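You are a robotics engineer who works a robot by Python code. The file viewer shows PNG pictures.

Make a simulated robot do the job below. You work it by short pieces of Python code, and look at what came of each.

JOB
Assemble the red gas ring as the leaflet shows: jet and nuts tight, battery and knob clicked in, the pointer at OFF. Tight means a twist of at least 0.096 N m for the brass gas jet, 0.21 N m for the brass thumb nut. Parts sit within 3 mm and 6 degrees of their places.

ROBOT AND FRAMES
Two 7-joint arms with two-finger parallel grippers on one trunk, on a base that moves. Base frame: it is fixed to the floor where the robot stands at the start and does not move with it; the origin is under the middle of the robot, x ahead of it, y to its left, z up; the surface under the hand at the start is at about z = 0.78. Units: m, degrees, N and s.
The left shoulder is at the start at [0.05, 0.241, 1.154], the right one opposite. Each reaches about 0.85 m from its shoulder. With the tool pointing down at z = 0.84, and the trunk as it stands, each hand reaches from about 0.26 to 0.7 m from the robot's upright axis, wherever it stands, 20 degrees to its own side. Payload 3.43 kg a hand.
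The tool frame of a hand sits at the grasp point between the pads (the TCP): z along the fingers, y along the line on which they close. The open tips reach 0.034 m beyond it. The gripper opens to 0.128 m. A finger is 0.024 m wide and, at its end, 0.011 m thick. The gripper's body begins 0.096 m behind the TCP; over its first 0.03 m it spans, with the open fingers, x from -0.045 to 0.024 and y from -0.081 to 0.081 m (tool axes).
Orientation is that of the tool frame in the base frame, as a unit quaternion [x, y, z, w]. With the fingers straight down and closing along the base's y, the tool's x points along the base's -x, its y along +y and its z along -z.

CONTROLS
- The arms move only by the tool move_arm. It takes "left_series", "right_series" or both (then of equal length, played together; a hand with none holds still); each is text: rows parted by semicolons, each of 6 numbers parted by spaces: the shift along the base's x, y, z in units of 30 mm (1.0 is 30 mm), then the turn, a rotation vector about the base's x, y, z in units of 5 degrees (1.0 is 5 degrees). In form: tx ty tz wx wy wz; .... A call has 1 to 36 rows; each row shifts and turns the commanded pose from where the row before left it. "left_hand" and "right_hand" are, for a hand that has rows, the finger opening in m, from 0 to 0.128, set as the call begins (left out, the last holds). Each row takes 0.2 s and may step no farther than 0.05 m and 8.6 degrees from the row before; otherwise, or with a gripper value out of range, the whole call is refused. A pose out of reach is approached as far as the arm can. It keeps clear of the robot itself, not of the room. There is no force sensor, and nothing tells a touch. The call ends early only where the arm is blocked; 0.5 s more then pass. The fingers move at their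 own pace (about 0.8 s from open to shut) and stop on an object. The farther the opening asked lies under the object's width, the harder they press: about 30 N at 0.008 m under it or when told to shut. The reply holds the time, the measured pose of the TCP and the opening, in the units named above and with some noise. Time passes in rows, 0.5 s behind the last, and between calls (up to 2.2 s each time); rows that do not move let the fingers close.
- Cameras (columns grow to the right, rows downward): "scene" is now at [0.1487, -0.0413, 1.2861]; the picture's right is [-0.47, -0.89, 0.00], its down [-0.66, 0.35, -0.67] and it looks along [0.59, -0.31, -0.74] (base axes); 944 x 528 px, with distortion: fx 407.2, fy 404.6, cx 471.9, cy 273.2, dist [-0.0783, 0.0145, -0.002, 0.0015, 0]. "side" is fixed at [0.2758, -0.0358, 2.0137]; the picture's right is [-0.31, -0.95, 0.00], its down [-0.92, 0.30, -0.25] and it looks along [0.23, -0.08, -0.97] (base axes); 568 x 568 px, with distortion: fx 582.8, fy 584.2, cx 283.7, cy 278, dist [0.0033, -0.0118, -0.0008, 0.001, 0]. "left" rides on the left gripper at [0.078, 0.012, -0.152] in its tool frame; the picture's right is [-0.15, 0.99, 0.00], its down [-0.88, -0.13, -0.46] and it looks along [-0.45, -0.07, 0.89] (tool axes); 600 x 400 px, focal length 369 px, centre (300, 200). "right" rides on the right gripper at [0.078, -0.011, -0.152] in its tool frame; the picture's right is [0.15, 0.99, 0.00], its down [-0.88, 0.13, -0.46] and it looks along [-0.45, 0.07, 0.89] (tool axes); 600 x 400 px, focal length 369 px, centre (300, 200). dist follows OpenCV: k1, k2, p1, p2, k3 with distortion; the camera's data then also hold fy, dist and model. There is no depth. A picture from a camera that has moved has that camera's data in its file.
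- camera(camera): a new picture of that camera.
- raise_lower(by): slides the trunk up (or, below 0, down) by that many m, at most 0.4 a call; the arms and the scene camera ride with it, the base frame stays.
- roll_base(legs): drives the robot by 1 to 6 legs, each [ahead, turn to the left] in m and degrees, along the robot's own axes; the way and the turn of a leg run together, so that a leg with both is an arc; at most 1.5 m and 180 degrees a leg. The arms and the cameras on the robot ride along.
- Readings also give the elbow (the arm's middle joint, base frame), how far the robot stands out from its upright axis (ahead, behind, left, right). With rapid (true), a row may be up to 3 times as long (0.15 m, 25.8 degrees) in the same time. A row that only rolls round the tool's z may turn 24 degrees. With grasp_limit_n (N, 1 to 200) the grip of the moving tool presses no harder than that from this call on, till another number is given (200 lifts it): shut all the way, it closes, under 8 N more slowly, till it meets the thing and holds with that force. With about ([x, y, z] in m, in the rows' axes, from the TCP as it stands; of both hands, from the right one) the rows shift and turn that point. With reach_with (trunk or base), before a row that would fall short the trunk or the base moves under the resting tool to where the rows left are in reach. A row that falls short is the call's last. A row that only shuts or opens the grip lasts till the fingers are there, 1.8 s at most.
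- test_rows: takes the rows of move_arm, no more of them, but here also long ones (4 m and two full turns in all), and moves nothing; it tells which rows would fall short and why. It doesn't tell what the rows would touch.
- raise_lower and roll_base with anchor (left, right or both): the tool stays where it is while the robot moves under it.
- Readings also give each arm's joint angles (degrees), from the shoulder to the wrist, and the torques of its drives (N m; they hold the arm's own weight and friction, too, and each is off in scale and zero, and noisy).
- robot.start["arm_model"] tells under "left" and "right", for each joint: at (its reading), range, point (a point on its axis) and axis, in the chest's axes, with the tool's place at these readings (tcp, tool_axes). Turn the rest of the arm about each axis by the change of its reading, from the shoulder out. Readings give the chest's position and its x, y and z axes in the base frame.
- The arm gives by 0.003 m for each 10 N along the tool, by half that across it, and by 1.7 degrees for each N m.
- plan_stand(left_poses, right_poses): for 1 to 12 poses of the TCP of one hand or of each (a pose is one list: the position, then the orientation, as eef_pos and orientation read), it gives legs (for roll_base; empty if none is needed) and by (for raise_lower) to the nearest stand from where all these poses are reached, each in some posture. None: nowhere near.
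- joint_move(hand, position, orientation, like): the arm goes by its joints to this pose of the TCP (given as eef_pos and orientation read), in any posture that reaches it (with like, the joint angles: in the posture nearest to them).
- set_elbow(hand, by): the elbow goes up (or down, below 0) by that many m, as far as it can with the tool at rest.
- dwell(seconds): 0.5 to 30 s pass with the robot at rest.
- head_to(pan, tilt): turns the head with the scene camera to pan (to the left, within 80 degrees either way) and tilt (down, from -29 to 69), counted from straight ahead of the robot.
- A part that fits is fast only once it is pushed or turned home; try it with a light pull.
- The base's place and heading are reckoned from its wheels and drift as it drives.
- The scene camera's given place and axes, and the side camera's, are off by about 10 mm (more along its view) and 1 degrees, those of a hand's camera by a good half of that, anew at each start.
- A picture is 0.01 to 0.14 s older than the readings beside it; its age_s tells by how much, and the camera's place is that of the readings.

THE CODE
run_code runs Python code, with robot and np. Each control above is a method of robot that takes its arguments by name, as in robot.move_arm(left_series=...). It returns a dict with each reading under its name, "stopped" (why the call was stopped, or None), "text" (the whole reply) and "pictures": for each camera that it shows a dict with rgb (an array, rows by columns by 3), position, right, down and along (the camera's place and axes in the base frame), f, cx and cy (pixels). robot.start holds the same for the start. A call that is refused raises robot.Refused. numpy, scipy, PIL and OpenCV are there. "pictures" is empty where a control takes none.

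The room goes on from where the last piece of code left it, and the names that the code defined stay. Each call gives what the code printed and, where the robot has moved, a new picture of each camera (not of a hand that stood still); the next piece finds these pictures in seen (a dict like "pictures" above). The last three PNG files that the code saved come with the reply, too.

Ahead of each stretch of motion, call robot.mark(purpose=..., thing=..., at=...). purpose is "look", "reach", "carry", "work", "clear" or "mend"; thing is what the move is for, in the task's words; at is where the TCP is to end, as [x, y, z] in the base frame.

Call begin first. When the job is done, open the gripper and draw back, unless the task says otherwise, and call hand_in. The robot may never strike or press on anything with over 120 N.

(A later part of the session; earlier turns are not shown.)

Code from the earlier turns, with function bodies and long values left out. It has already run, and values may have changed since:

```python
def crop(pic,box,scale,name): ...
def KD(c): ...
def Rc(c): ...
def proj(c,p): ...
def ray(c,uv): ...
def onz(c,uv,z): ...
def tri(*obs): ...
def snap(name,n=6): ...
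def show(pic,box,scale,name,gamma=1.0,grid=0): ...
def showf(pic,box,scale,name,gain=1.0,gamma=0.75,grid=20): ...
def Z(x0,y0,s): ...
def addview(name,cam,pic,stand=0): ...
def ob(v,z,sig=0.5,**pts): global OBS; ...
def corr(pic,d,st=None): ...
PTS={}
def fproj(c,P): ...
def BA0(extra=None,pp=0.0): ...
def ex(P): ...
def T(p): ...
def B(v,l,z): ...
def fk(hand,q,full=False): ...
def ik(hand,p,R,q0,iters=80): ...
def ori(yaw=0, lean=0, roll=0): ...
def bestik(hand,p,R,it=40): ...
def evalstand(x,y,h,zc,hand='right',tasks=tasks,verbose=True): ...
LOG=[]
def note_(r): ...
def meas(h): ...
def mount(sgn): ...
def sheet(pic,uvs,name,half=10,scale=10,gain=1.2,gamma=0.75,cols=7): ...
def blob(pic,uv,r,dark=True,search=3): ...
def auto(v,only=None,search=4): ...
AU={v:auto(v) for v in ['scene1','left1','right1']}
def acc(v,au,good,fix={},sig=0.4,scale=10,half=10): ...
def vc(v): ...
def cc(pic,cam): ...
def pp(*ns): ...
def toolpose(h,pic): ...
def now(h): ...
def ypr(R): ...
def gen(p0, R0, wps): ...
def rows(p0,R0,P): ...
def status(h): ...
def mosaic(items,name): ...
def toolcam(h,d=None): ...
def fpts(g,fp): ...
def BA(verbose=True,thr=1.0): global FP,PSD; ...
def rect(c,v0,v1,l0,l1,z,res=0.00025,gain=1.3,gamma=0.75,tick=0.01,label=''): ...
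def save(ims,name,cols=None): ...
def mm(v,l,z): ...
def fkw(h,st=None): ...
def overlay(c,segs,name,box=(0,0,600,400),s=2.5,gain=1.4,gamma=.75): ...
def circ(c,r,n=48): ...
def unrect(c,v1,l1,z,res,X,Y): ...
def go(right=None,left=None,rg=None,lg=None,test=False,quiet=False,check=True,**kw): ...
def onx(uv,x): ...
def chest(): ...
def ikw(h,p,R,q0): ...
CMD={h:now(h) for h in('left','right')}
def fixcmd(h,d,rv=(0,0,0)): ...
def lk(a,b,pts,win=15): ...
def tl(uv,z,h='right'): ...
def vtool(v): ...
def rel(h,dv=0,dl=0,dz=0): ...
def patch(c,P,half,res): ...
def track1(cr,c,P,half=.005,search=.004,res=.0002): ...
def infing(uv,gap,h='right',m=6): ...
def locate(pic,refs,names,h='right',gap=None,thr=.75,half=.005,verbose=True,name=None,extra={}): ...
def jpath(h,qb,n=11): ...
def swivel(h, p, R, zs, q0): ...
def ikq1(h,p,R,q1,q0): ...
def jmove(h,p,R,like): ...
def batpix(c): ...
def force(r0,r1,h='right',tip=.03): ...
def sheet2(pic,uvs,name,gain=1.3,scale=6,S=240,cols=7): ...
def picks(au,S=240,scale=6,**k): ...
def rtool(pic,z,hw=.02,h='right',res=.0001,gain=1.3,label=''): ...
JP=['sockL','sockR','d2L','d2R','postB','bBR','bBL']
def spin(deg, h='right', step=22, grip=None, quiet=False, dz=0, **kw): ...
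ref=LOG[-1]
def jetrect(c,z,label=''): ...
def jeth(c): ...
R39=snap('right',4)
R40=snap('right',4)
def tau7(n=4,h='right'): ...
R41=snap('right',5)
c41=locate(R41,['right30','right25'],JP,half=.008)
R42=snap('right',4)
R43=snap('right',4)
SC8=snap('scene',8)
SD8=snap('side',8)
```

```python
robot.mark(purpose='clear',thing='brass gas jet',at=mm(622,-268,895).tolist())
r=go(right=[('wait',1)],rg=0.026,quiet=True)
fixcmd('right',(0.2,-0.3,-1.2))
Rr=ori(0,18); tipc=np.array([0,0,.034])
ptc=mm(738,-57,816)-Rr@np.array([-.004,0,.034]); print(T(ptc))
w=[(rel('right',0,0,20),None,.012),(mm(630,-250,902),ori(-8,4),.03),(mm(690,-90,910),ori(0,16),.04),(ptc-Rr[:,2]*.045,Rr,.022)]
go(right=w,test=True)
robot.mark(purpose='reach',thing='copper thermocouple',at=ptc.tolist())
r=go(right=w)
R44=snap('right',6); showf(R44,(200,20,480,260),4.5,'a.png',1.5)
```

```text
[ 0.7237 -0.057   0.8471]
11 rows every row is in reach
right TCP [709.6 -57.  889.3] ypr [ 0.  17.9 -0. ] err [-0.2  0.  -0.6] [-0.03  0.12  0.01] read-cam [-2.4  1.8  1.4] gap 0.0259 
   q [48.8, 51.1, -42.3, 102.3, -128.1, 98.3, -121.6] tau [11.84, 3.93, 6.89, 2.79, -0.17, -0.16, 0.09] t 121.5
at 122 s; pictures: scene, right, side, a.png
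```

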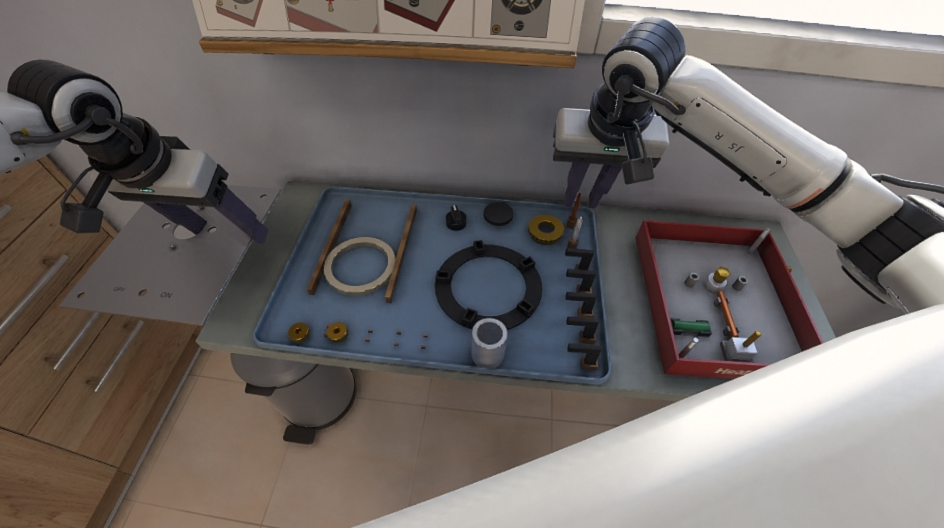

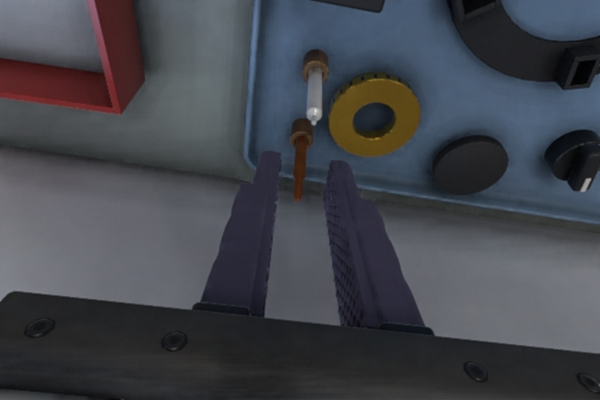

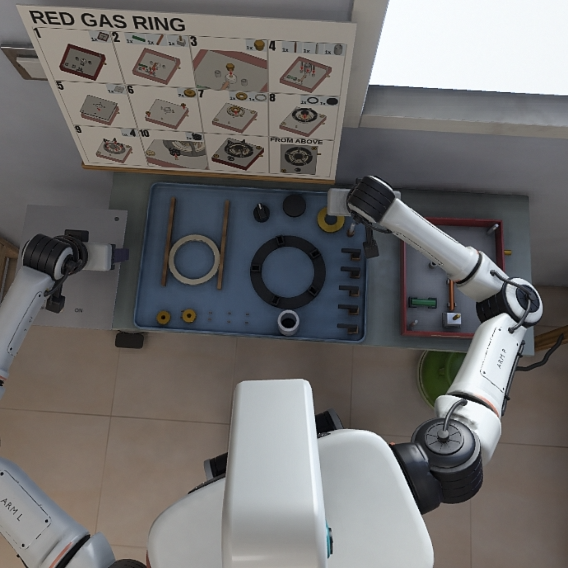

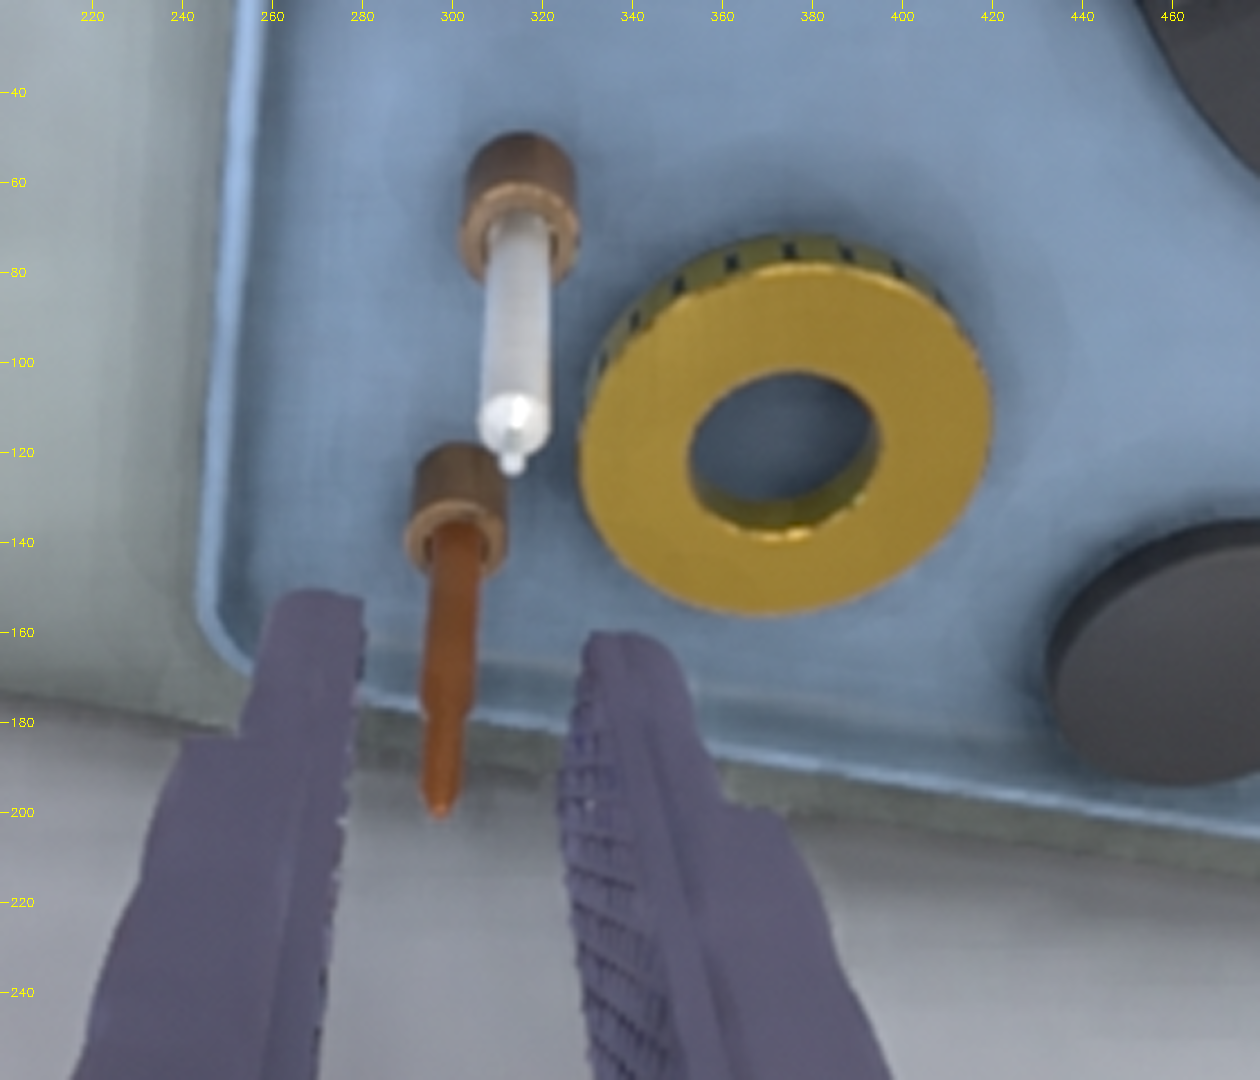

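```python
addview('right44','right',R44,1)
ob('right44',Z(200,20,4.5),0.5,ign=(514,424),burn=(786,455),tcT=(441,808),tcH=(457,540),igH=(520,238))
ob('right25',Z(460,230,9),0.6,tcH=(281,531),igH=(577,369))
ob('right1',None,0.6,tcT=proj(vc('right1'),mm(745.5,-52.5,845.3)),tcH=proj(vc('right1'),mm(710.5,-71.3,845.3)),burn=proj(vc('right1'),mm(690.5,-32.2,845.3)))
ob('left1',None,0.6,tcT=proj(vc('left1'),mm(748.3,-65,845.3)),burn=proj(vc('left1'),mm(683,9.5,845.3)))
ob('scene0',None,0.6,tcT=proj(vc('scene0'),mm(754.5,-59,845.3)))
ob('right0',Z(170,60,5),0.6,igH=(744,1176))
BA(thr=1.2); pp('tcT','tcH','ign','igH','burn','sockL','sockR')
p,R=vtool('right44'); print(T(p)*1000,T(p-CMD['right'][0])*1000)
```

```text
cost 71.5 663 stand [-0.0006  0.0007 -0.0014] FP [0.0117 0.0339 0.0008 0.0004]
scene [-2.3  9.  -9.8] [ 0.18 -0.39  0.71] +- [1.2 1.6 1.1] [0.14 0.1  0.08]
side [ 2.8 -1.7  8.7] [ 0.09 -0.08 -0.95] +- [4.2 5.1 2. ] [0.25 0.21 0.12]
left [-2.2 -1.1 -4.2] [ 0.05 -0.79  0.13] +- [0.6 0.7 0.9] [0.13 0.14 0.07]
right [-2.2 -2.7 -2.4] [ 0.22 -0.21 -0.06] +- [0.4 0.6 0.8] [0.11 0.09 0.07]
  fing right 0.128 [ 0.5  0.2  0.  -0.4 -0.3  0.2 -0.5  0.1]
  fing left 0.128 [ 0.1  0.4 -0.1 -0.1  0.4 -0.2 -0.1  0. ]
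  fing left 0.11 [-0.3 -0.1 -0.  -0.1  0.  -0.3  0.   0.6]
tcT [737.8 -57.1 857.2] [0.9 0.6 1.2]
tcH [736.2 -57.4 800. ] [0.9 0.5 1.2]
ign [686.9 -56.2 845.3] [0.6 0.4 0.9]
igH [686.6 -56.3 800.2] [0.7 0.5 1.1]
burn [714.4 -11.8 798. ] [0.8 0.5 1.3]
sockL [ 619.8 -232.3  811.7] [0.5 0.4 1. ]
sockR [ 619.8 -308.5  812. ] [0.6 0.5 1. ]
[709.2991 -56.6757 889.3394] [-0.4843  0.3243 -0.558 ]
at 122 s; pictures: none, as the robot has not moved
```

```python
ptc=mm(737.6,-57.4,816.5)-Rr@np.array([-.004,0,.034])
r=go(right=[(ptc-Rr[:,2]*.01,Rr,.014),(ptc,Rr,.006)],rg=0.016)
R45=snap('right',4)
r=go(right=[('wait',1)],rg=0.0,grasp_limit_n=16)
R46=snap('right',4); mosaic([(R45,(260,90,360,270),6,1.7),(R46,(260,90,360,270),6,1.7)],'a.png')
c46=locate(R46,['right44'],['ign','burn','tcH','igH'],half=.008,thr=.6)
```

```text
right TCP [723.4 -56.8 846.5] ypr [ 0.1 18.3 -0.1] err [ 0.1  0.6 -1.1] [-0.11 -0.31  0.07] read-cam [-2.4 -0.1  2. ] gap 0.0165 
   q [46.1, 50.0, -44.7, 97.4, -131.2, 91.6, -123.2] tau [13.36, 3.74, 6.66, 2.65, -0.26, -0.06, 0.03] t 123.8
right TCP [723.6 -57.2 847.7] ypr [ 0.  18.2 -0.2] err [0.3 0.2 0.1] [-0.2  -0.2  -0.04] read-cam [-2.2  0.6  0.6] gap 0.0068 
   q [46.2, 49.9, -44.7, 97.2, -131.2, 91.7, -123.3] tau [12.96, 3.24, 6.11, 2.52, -0.28, -0.11, 0.05] t 124.8
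located [722.9 -56.9 848.4] [ 0.03 18.22 -0.17] vs cmd [-0.4  0.5  0.8] {'ign': [-0.1, -0.5], 'burn': [1.3, 0.5], 'igH': [-0.3, 0.1]}
at 125 s; pictures: scene, right, side, a.png
```

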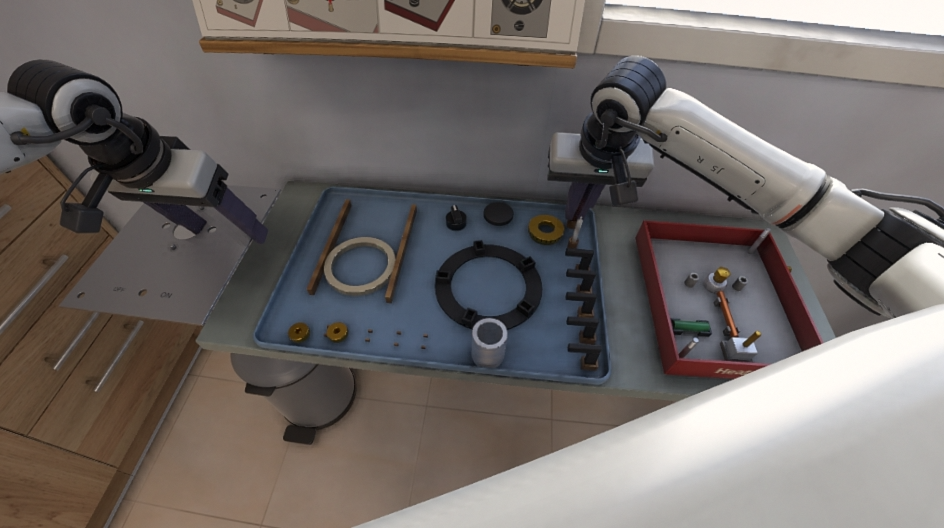

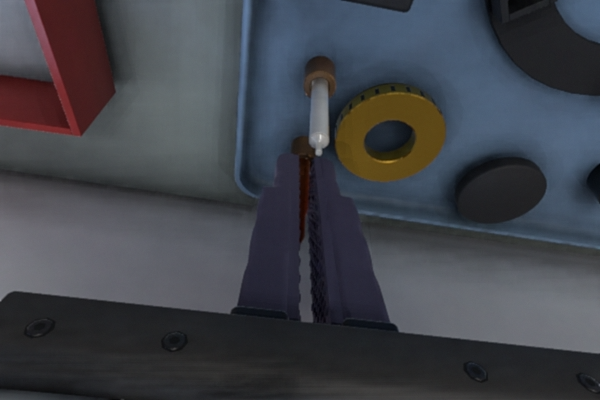

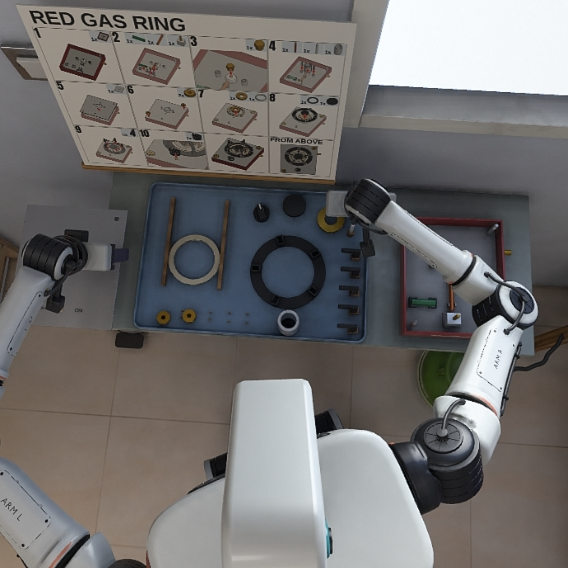

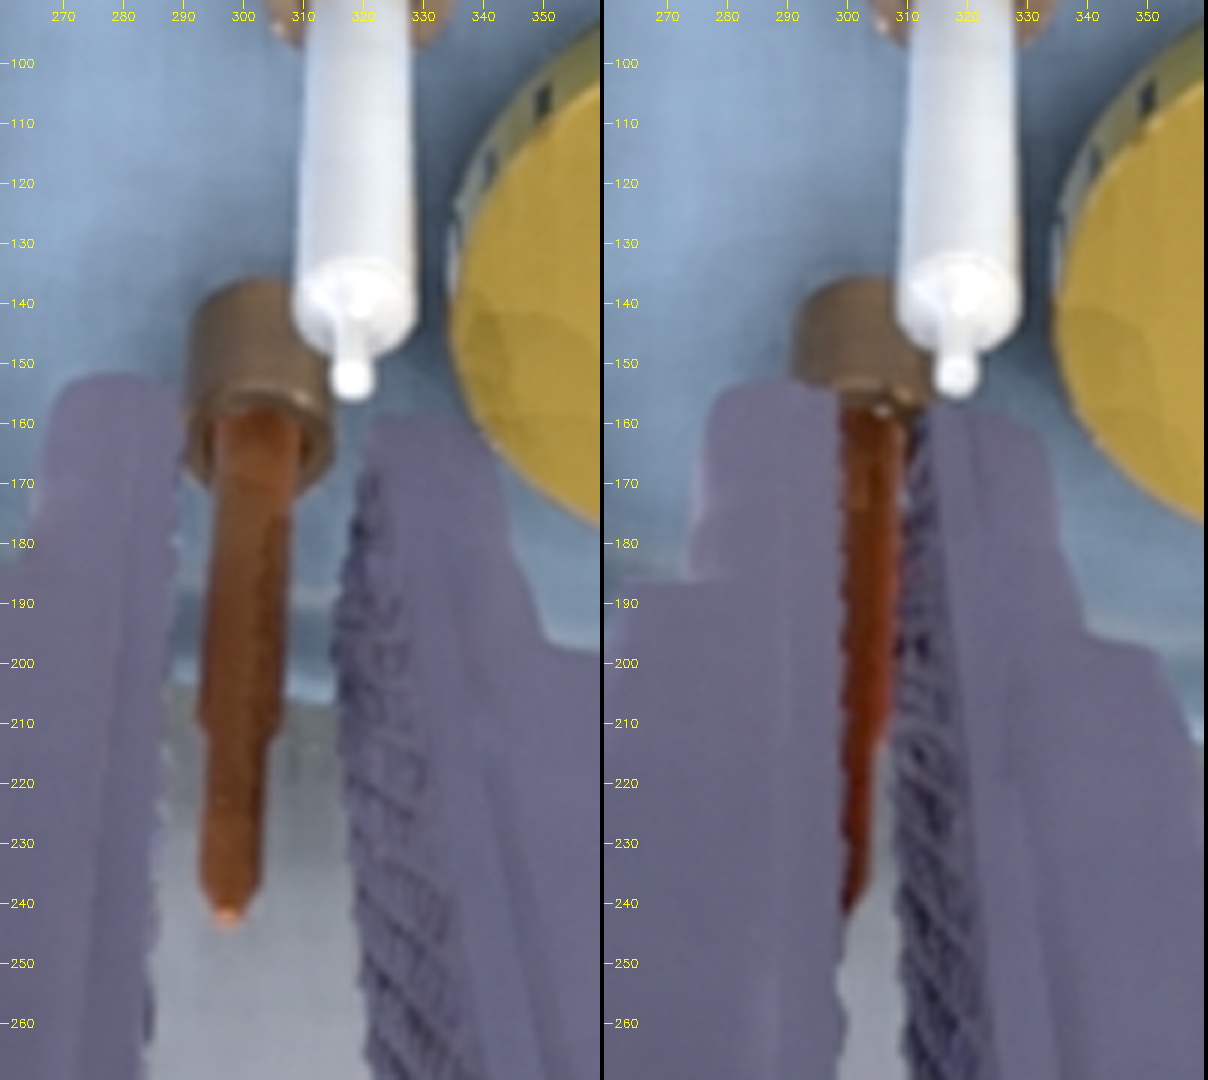

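```python
pg=mm(723.2,-57.0,847.8); Rgrip=c46['tR']; bot_t=Rgrip.T@(mm(736.6,-57.3,784.2)-pg); bot_t[1]=0; print(bot_t)
ph=mm(619.8,-308.5,818)-Rr@bot_t; print(T(ph))
robot.mark(purpose='carry',thing='copper thermocouple',at=(ph-[0,0,.024]).tolist())
w=[(rel('right',0,0,24),None,.008),(rel('right',-4,-15,60),None,.022),(mm(625,-280,910),None,.042),(ph+mm(0,0,14),None,.02),(ph,None,.007),('wait',1)]
r=go(right=w)
R47=snap('right',6); c47=locate(R47,['right25','right30','right12'],['sockL','d2L','d2R','postB','bBR','bBL','spin','d1L'],half=.007,thr=.7)
showf(R47,(260,90,420,260),6,'a.png',1.6)
```

```text
[0.0072 0.     0.0646]
[ 0.6066 -0.3085  0.8817]
right TCP [ 608.3 -307.8  880.4] ypr [ 0.2 18.3 -0.3] err [ 1.6  0.7 -1.2] [-0.3  -0.28  0.07] read-cam [-4.  -0.9  0.9] gap 0.0068 
   q [26.7, 115.8, -55.8, 121.2, -97.6, 42.6, -134.0] tau [3.41, 8.97, 5.92, -1.13, -0.24, -0.15, 0.04] t 128.4
located [ 606.2 -308.   881.7] [ 0.14 18.29 -0.28] vs cmd [-0.4  0.5  0.1] {'sockL': [-0.0, 0.5], 'd2L': [0.1, -0.4], 'd2R': [-0.1, -0.3], 'postB': [0.8, -1.1], 'bBR': [-0.4, 0.6], 'bBL': [-0.0, 0.6]}
at 128 s; pictures: scene, right, side, a.png
```

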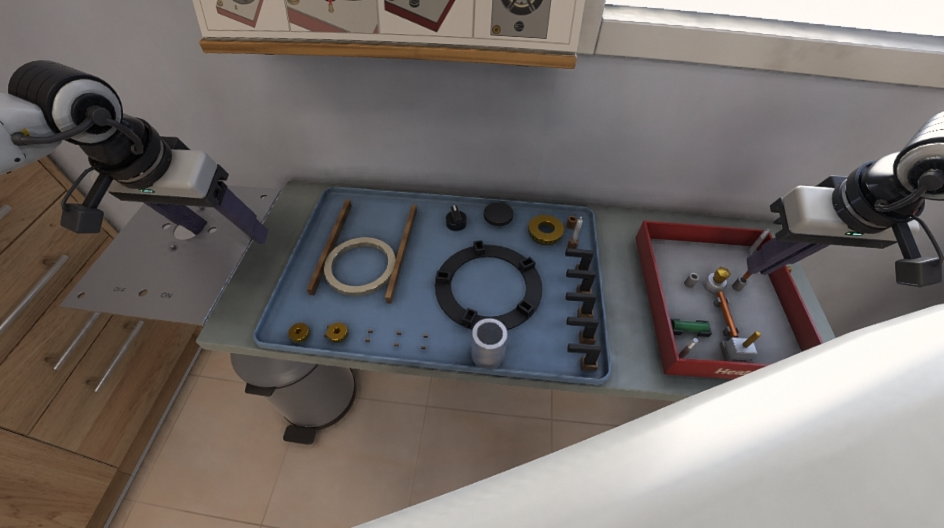

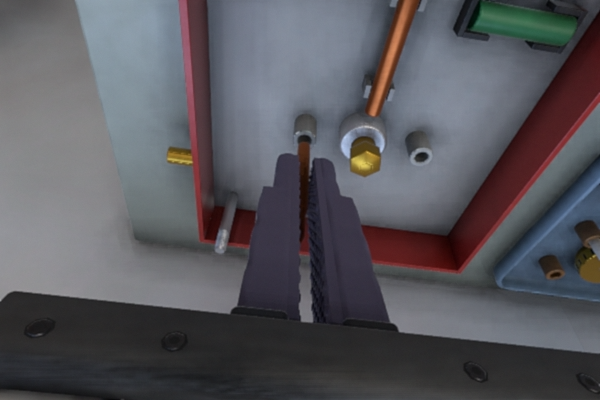

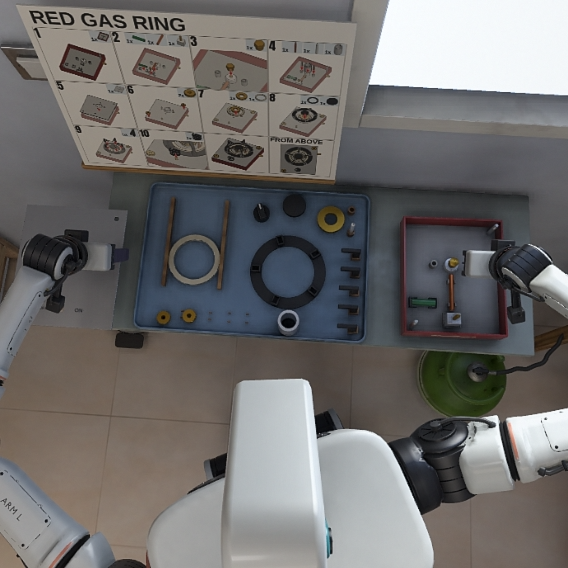

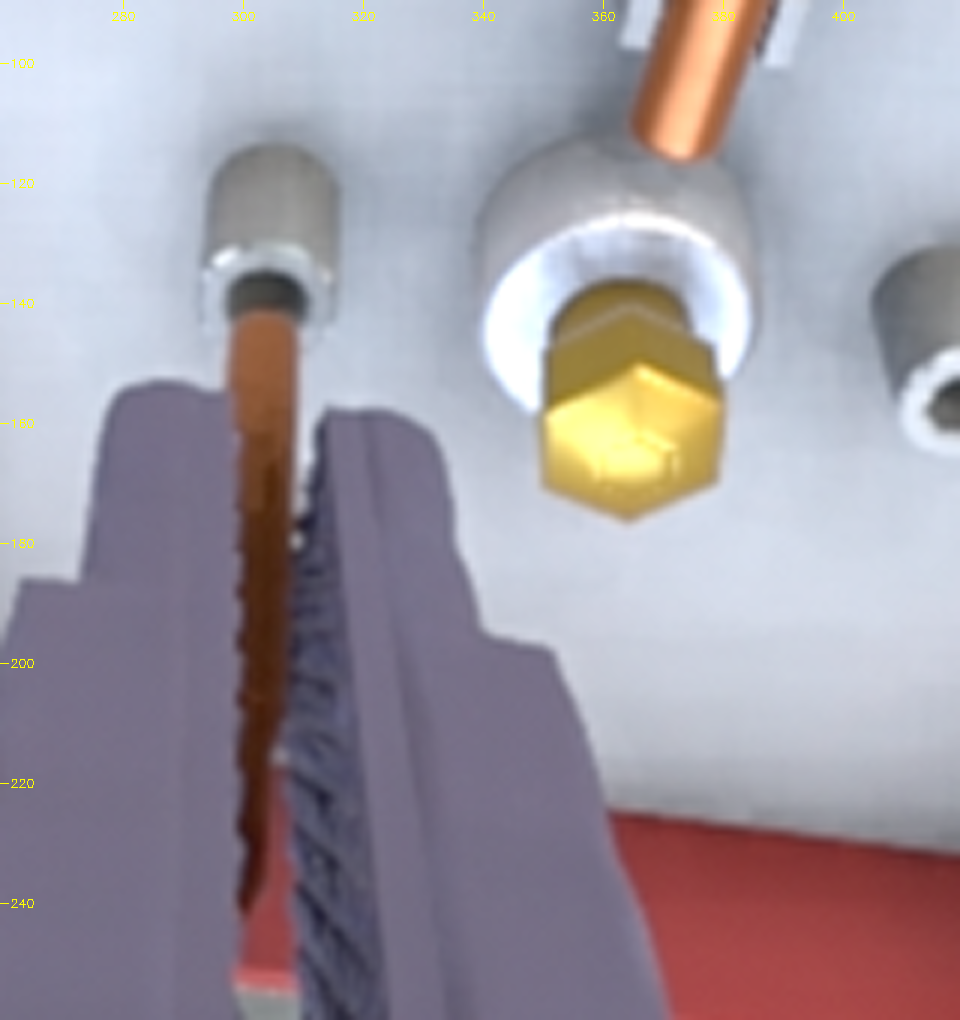

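```python
b=c47['tp']+c47['tR']@bot_t; print(T(b)*1000,T(PTS['sockR'])*1000)
S=PTS['stud'].copy(); S[2]=PTS['boss'][2]
overlay(c47,[circ(b,.0033),circ(PTS['sockR'],.0043),circ(PTS['sockR'],.0073),circ(S,.0072),circ(S,.0145)],'a.png',(280,105,400,185),11,1.5)
```

```text
[ 619.7089 -308.2843  818.1574] [ 619.8354 -308.5099  812.0172]
at 128 s; pictures: a.png
```

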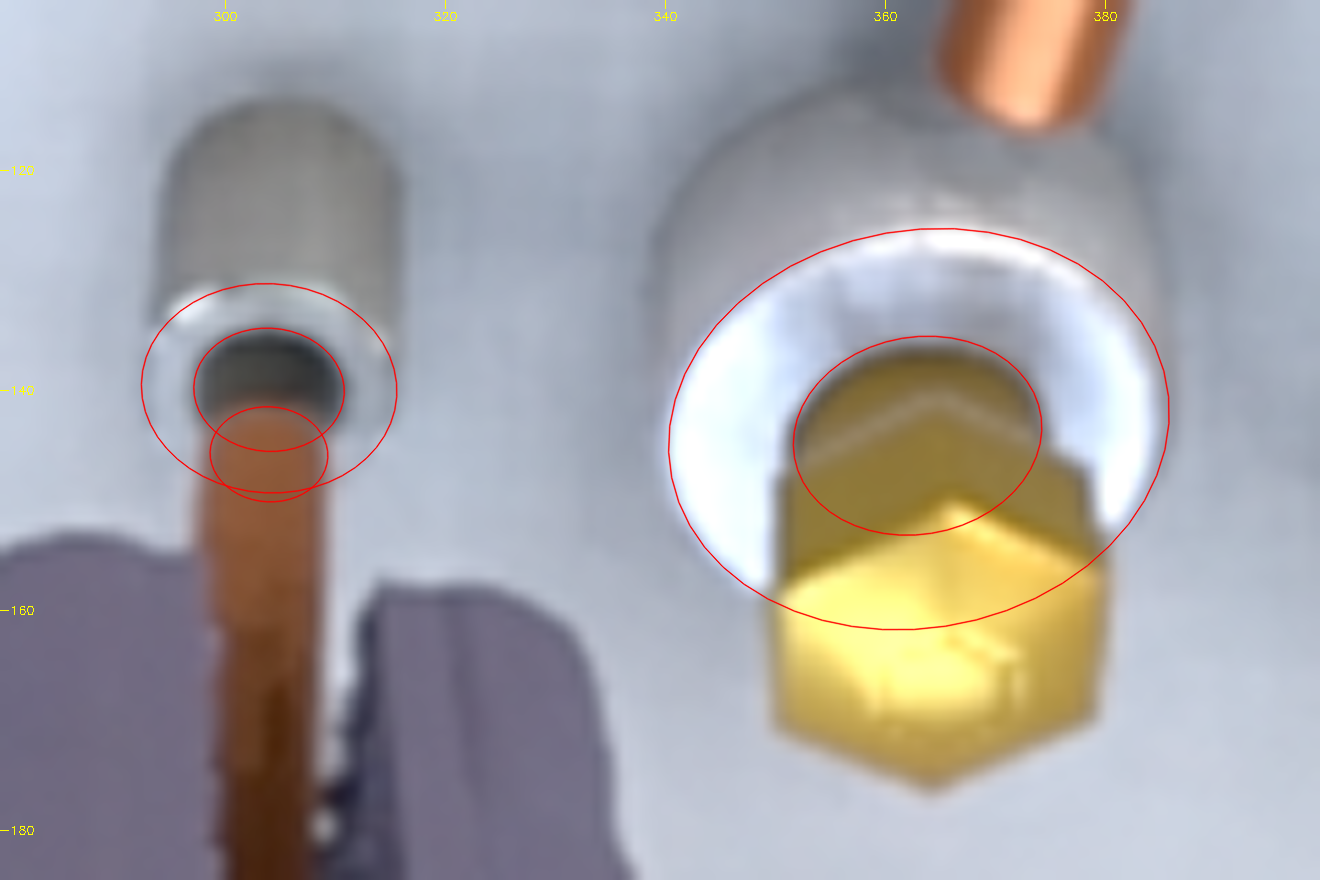

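```python
ref=LOG[-1]
r=go(right=[(rel('right',0.2,0.2,-11),None,.003)]); F=force(ref,LOG[-1]); print(F)
if F[2]<4:
    r=go(right=[(rel('right',0,0,-12.5),None,.0045)]); print(force(ref,LOG[-1]))
R48=snap('right',4); c48=locate(R48,['right25','right30','right12'],['sockL','d2L','d2R','postB','bBR','bBL','spin','d1L'],half=.007,thr=.7)
print(T(c48['tp']+c48['tR']@bot_t)*1000)
mosaic([(R47,(270,110,340,260),6,1.6),(R48,(270,110,340,260),6,1.6)],'a.png')
```

```text
right TCP [ 607.2 -307.3  876.1] ypr [ 0.1 18.3 -0.4] err [0.4 1.  5.5] [-0.34 -0.34 -0.02] read-cam [-1.6  0.1 -0.6] gap 0.0068 
   q [26.2, 114.9, -56.3, 120.9, -99.4, 42.0, -132.8] tau [1.45, 6.47, 3.14, -0.69, -0.2, -0.32, 0.1] t 129.3
[-2.8 -0.4 10.5]
located [ 606.4 -308.   876.1] [ 0.09 18.36 -0.34] vs cmd [-0.5  0.3  5.4] {'sockL': [0.0, 0.2], 'd2L': [0.0, -0.4], 'd2R': [-0.3, -0.2], 'postB': [0.9, -0.8], 'bBR': [-0.2, 0.6], 'bBL': [-0.1, 1.0]}
[ 619.9478 -308.4084  812.5155]
at 129 s; pictures: scene, right, side, a.png
```

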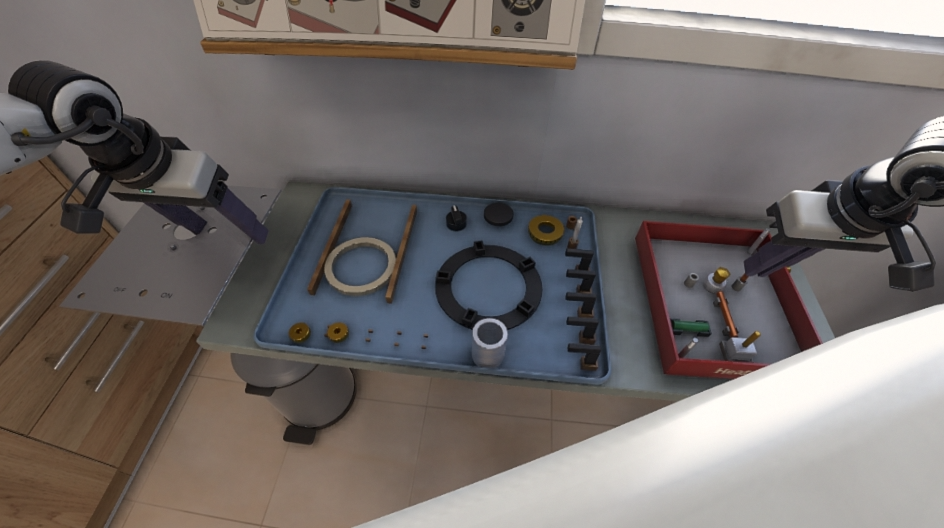

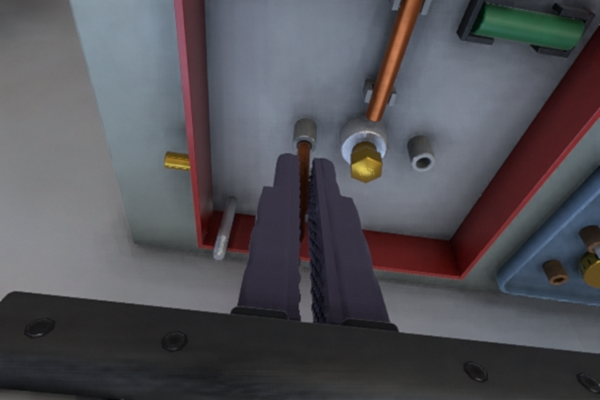

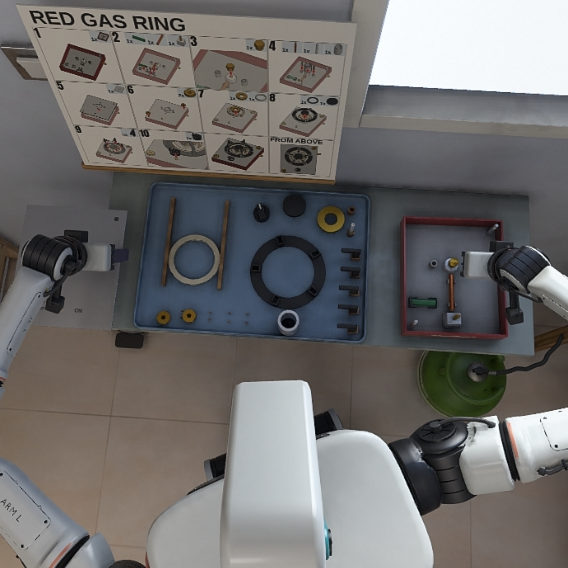

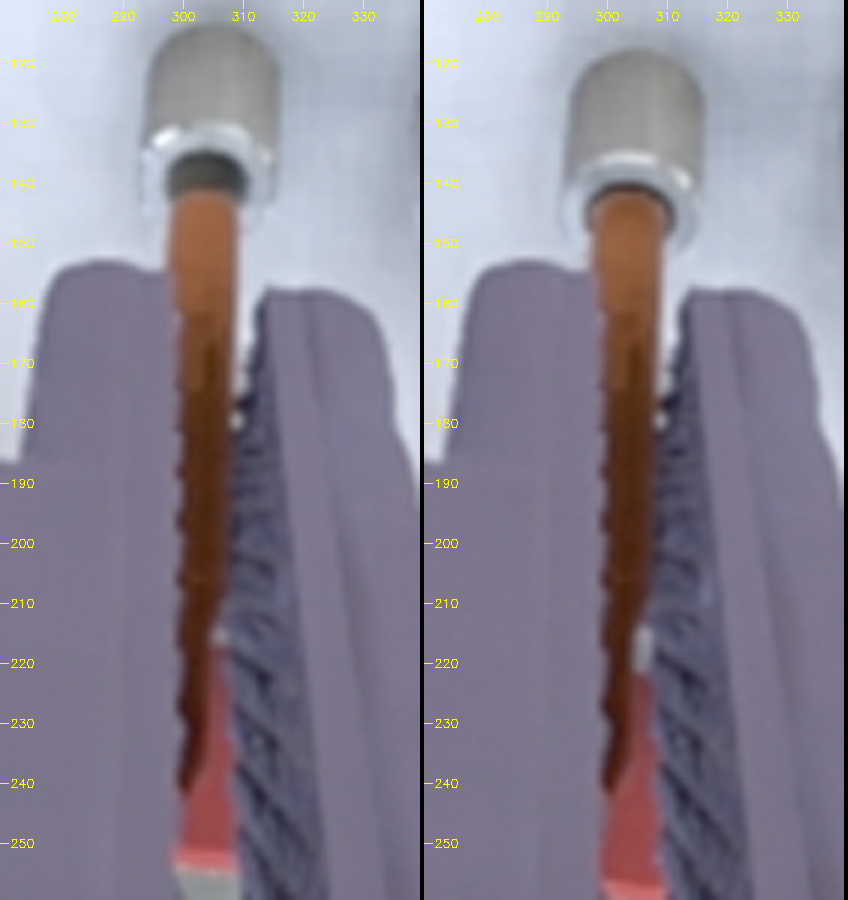

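```python
R48=snap('right',12); c48['f32']=R48['f32']
save([rect(c48,.608,.634,-.3205,-.2965,.812,res=.00003,gain=1.4,tick=.002)],'a.png')
```

```text
at 129 s; pictures: a.png
```

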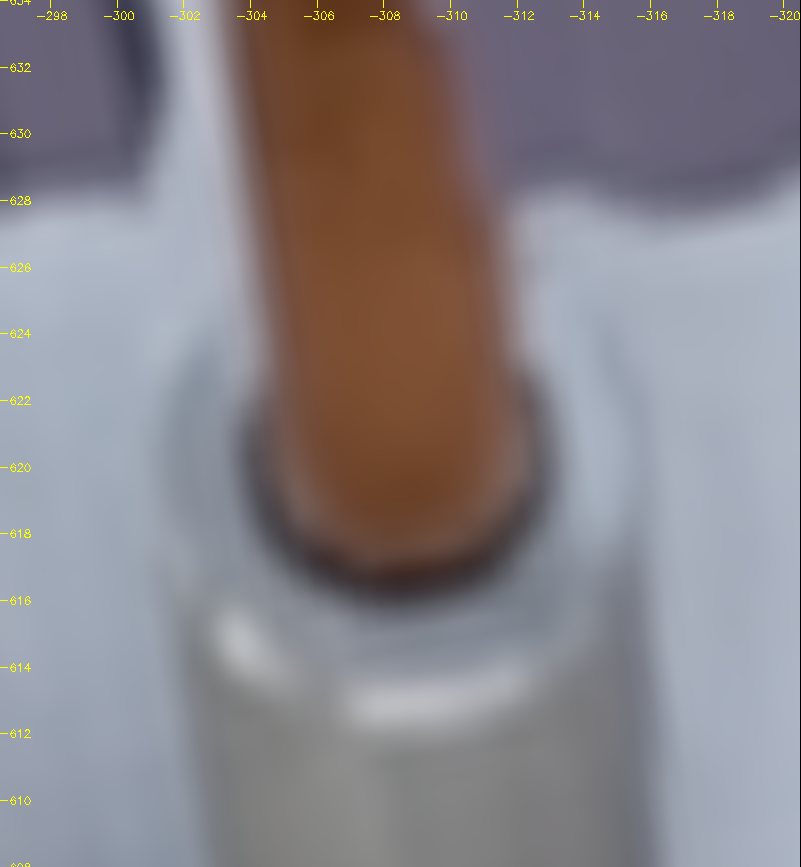

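```python
robot.mark(purpose='mend',thing='copper thermocouple',at=(ph-[0,0,.024]).tolist())
r=go(right=[(rel('right',0,0,5.6),None,.006),(rel('right',-0.8,0.15,5.6),None,.002),(rel('right',-0.8,0.15,1.6),None,.002)]); F=force(ref,LOG[-1]); print(F)
R49=snap('right',10); RP=['sockL','d2L','d2R','bBR','bBL','spin','d1L']; c49=locate(R49,['right25','right30','right12'],RP,half=.007,thr=.7)
print(T(c49['tp']+c49['tR']@bot_t)*1000)
save([rect(c49,.608,.634,-.3205,-.2965,.812,res=.00003,gain=1.4,tick=.002)],'a.png')
```

```text
right TCP [ 608.8 -307.8  873.8] ypr [-0.  18.2 -0.2] err [2.7 0.4 1.6] [-0.21 -0.22 -0.07] read-cam [-3.4  0.6 -1.1] gap 0.0068 
   q [26.0, 114.7, -56.5, 120.9, -99.7, 41.8, -132.6] tau [3.73, 9.34, 5.41, -1.04, -0.21, -0.23, 0.06] t 130.4
[ 0.5  0.1 -0.6]
located [ 605.5 -308.   873.2] [ 0.08 18.21 -0.25] vs cmd [-0.5  0.2  0.9] {'sockL': [0.1, 0.1], 'd2L': [0.0, -0.4], 'd2R': [-0.3, -0.1], 'bBR': [0.2, 0.4]}
[ 618.9025 -308.2568  809.5671]
at 130 s; pictures: scene, right, side, a.png
```

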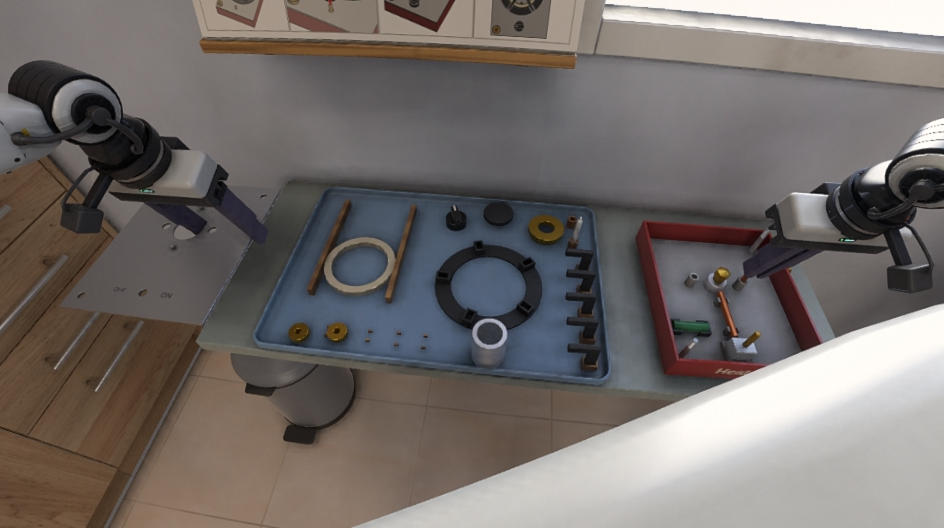

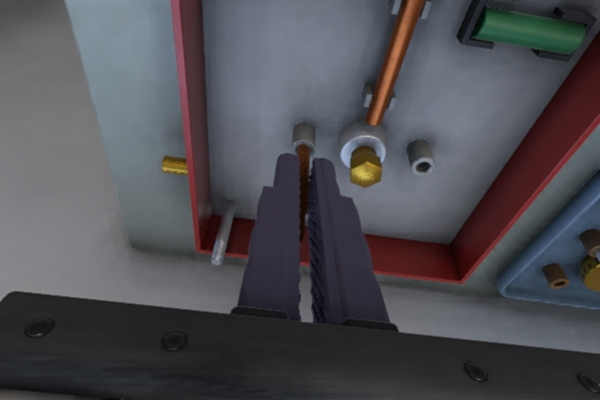

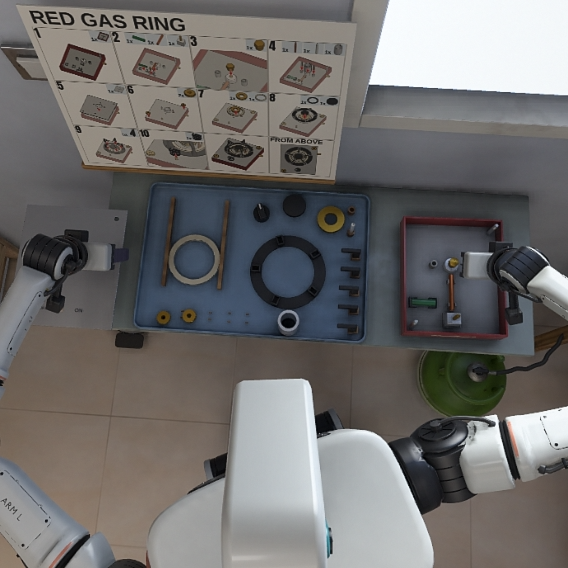

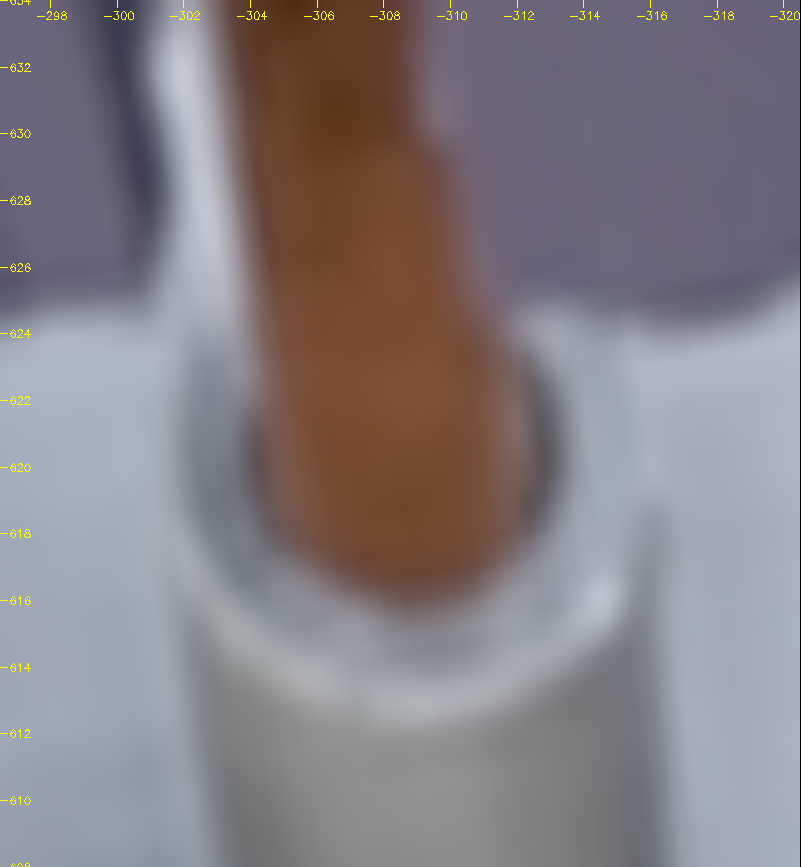

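```python
robot.mark(purpose='carry',thing='copper thermocouple',at=rel('right',0,0,-16).tolist())
r=go(right=[(rel('right',0.1,0,-12),None,.004),(rel('right',0.1,0,-17),None,.0025)]); F=force(ref,LOG[-1]); print(F)
R50=snap('right',4); c50=locate(R50,['right25','right30','right12'],RP,half=.007,thr=.7)
print(T(c50['tp']+c50['tR']@bot_t)*1000)
```

```text
right TCP [ 605.3 -307.1  857. ] ypr [ 0.1 18.3 -0.2] err [-0.8  1.1  1.8] [-0.22 -0.28 -0.01] read-cam [-2.  -0.7 -0.1] gap 0.0068 
   q [25.0, 112.8, -57.6, 120.2, -103.0, 40.6, -130.4] tau [3.36, 8.33, 4.85, -0.37, -0.15, -0.45, 0.1] t 131.9
[ 0.1 -1.   1.8]
located [ 605.  -308.3  857.8] [ 0.05 18.29 -0.25] vs cmd [-1.1 -0.1  2.5] {'sockL': [0.1, 0.1], 'd2L': [0.3, -0.6], 'd2R': [-0.3, 0.3], 'bBR': [-0.1, 0.1], 'bBL': [-0.1, 0.0]}
[ 618.5096 -308.5243  794.202 ]
at 132 s; pictures: scene, right, side
```

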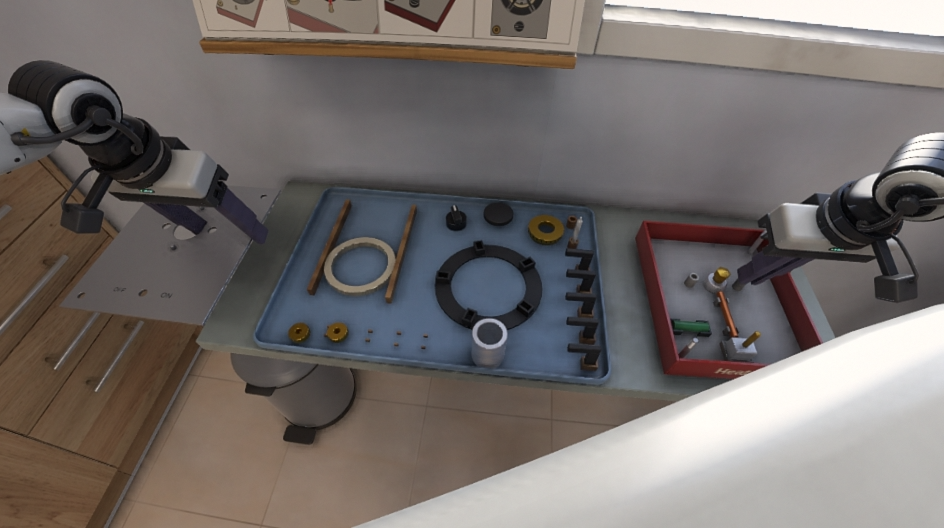

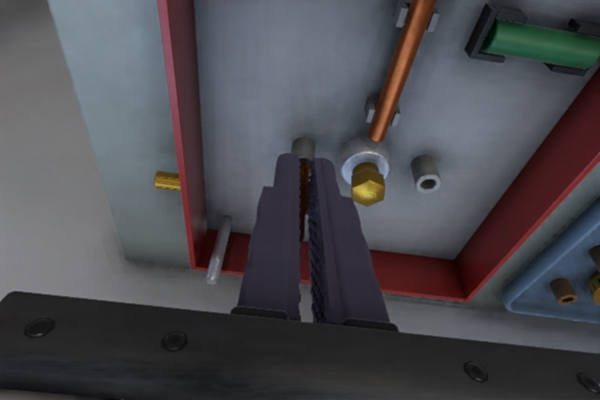

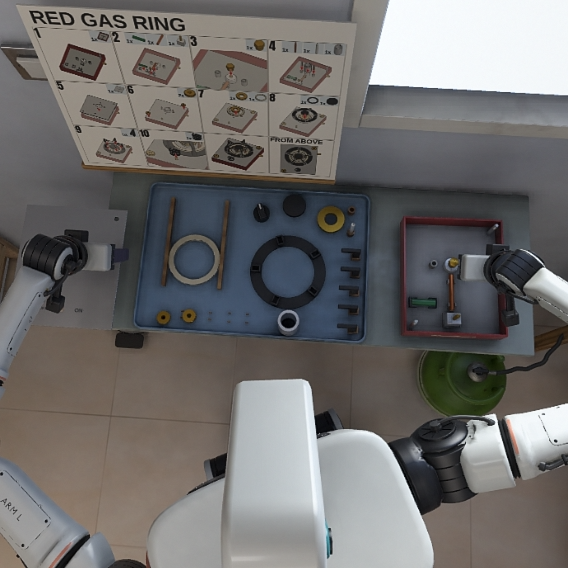

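```python
robot.mark(purpose='clear',thing='copper thermocouple',at=rel('right',-8,0,55).tolist())
r=go(right=[(rel('right',0.3,0,1),None,.01)],rg=0.018,quiet=True)
pig=mm(686.9,-56.2,816.5)-Rr@np.array([-.004,0,.034])
r=go(right=[(rel('right',-3,0,20),None,.01),(rel('right',-10,0,56),None,.018)])
R51=snap('right',5); c51=locate(R51,['right25','right30','right12'],RP,half=.007,thr=.7)
robot.mark(purpose='reach',thing='white igniter',at=pig.tolist())
r=go(right=[(mm(645,-90,912),None,.045),(pig-Rr[:,2]*.045,Rr,.022)])
R52=snap('right',5); c52=locate(R52,['right44','right5'],['ign','burn','tcH','igH','s1','s2'],half=.008,thr=.6)
mosaic([(R51,(270,90,350,220),7,1.5),(R52,(270,90,350,220),7,1.5)],'a.png')
print(T(onz(c52,(300,186),.8453))*1000)
```

```text
right TCP [ 596.  -308.4  912.2] ypr [-0.  18.3  0.2] err [-0.4 -0.2 -0.1] [ 0.18 -0.25  0.02] read-cam [-0.9 -0.2  0.5] gap 0.0177 
   q [28.8, 121.2, -54.6, 123.9, -91.2, 43.5, -137.6] tau [3.86, 9.17, 5.66, -1.18, -0.03, -0.29, 0.01] t 134.2
located [ 595.8 -307.5  912.6] [-0.03 18.26  0.2 ] vs cmd [-0.7  0.7  0.3] {'sockL': [0.1, 0.3], 'd2L': [0.1, -0.2], 'd2R': [-0.1, -0.2], 'bBR': [0.1, 0.2], 'bBL': [-0.2, -0.1]}
right TCP [660.1 -55.6 889.8] ypr [ 0.  18.  -0.1] err [ 1.4  0.6 -0.6] [-0.07  0.03  0.02] read-cam [-2.5  0.2  0.4] gap 0.0177 
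   q [43.4, 53.2, -39.3, 113.8, -127.8, 102.2, -114.7] tau [11.02, 4.84, 6.76, 2.38, -0.3, -0.17, 0.09] t 136.0
located [659.8 -55.2 889.8] [-0.12 17.98  0.05] vs cmd [ 1.2  1.  -0.6] {'ign': [0.1, -0.8], 'burn': [-2.1, 2.1], 'igH': [0.3, -0.5], 's1': [0.1, 0.5]}
[689.0719 -54.5663 845.3   ]
at 136 s; pictures: scene, right, side, a.png
```

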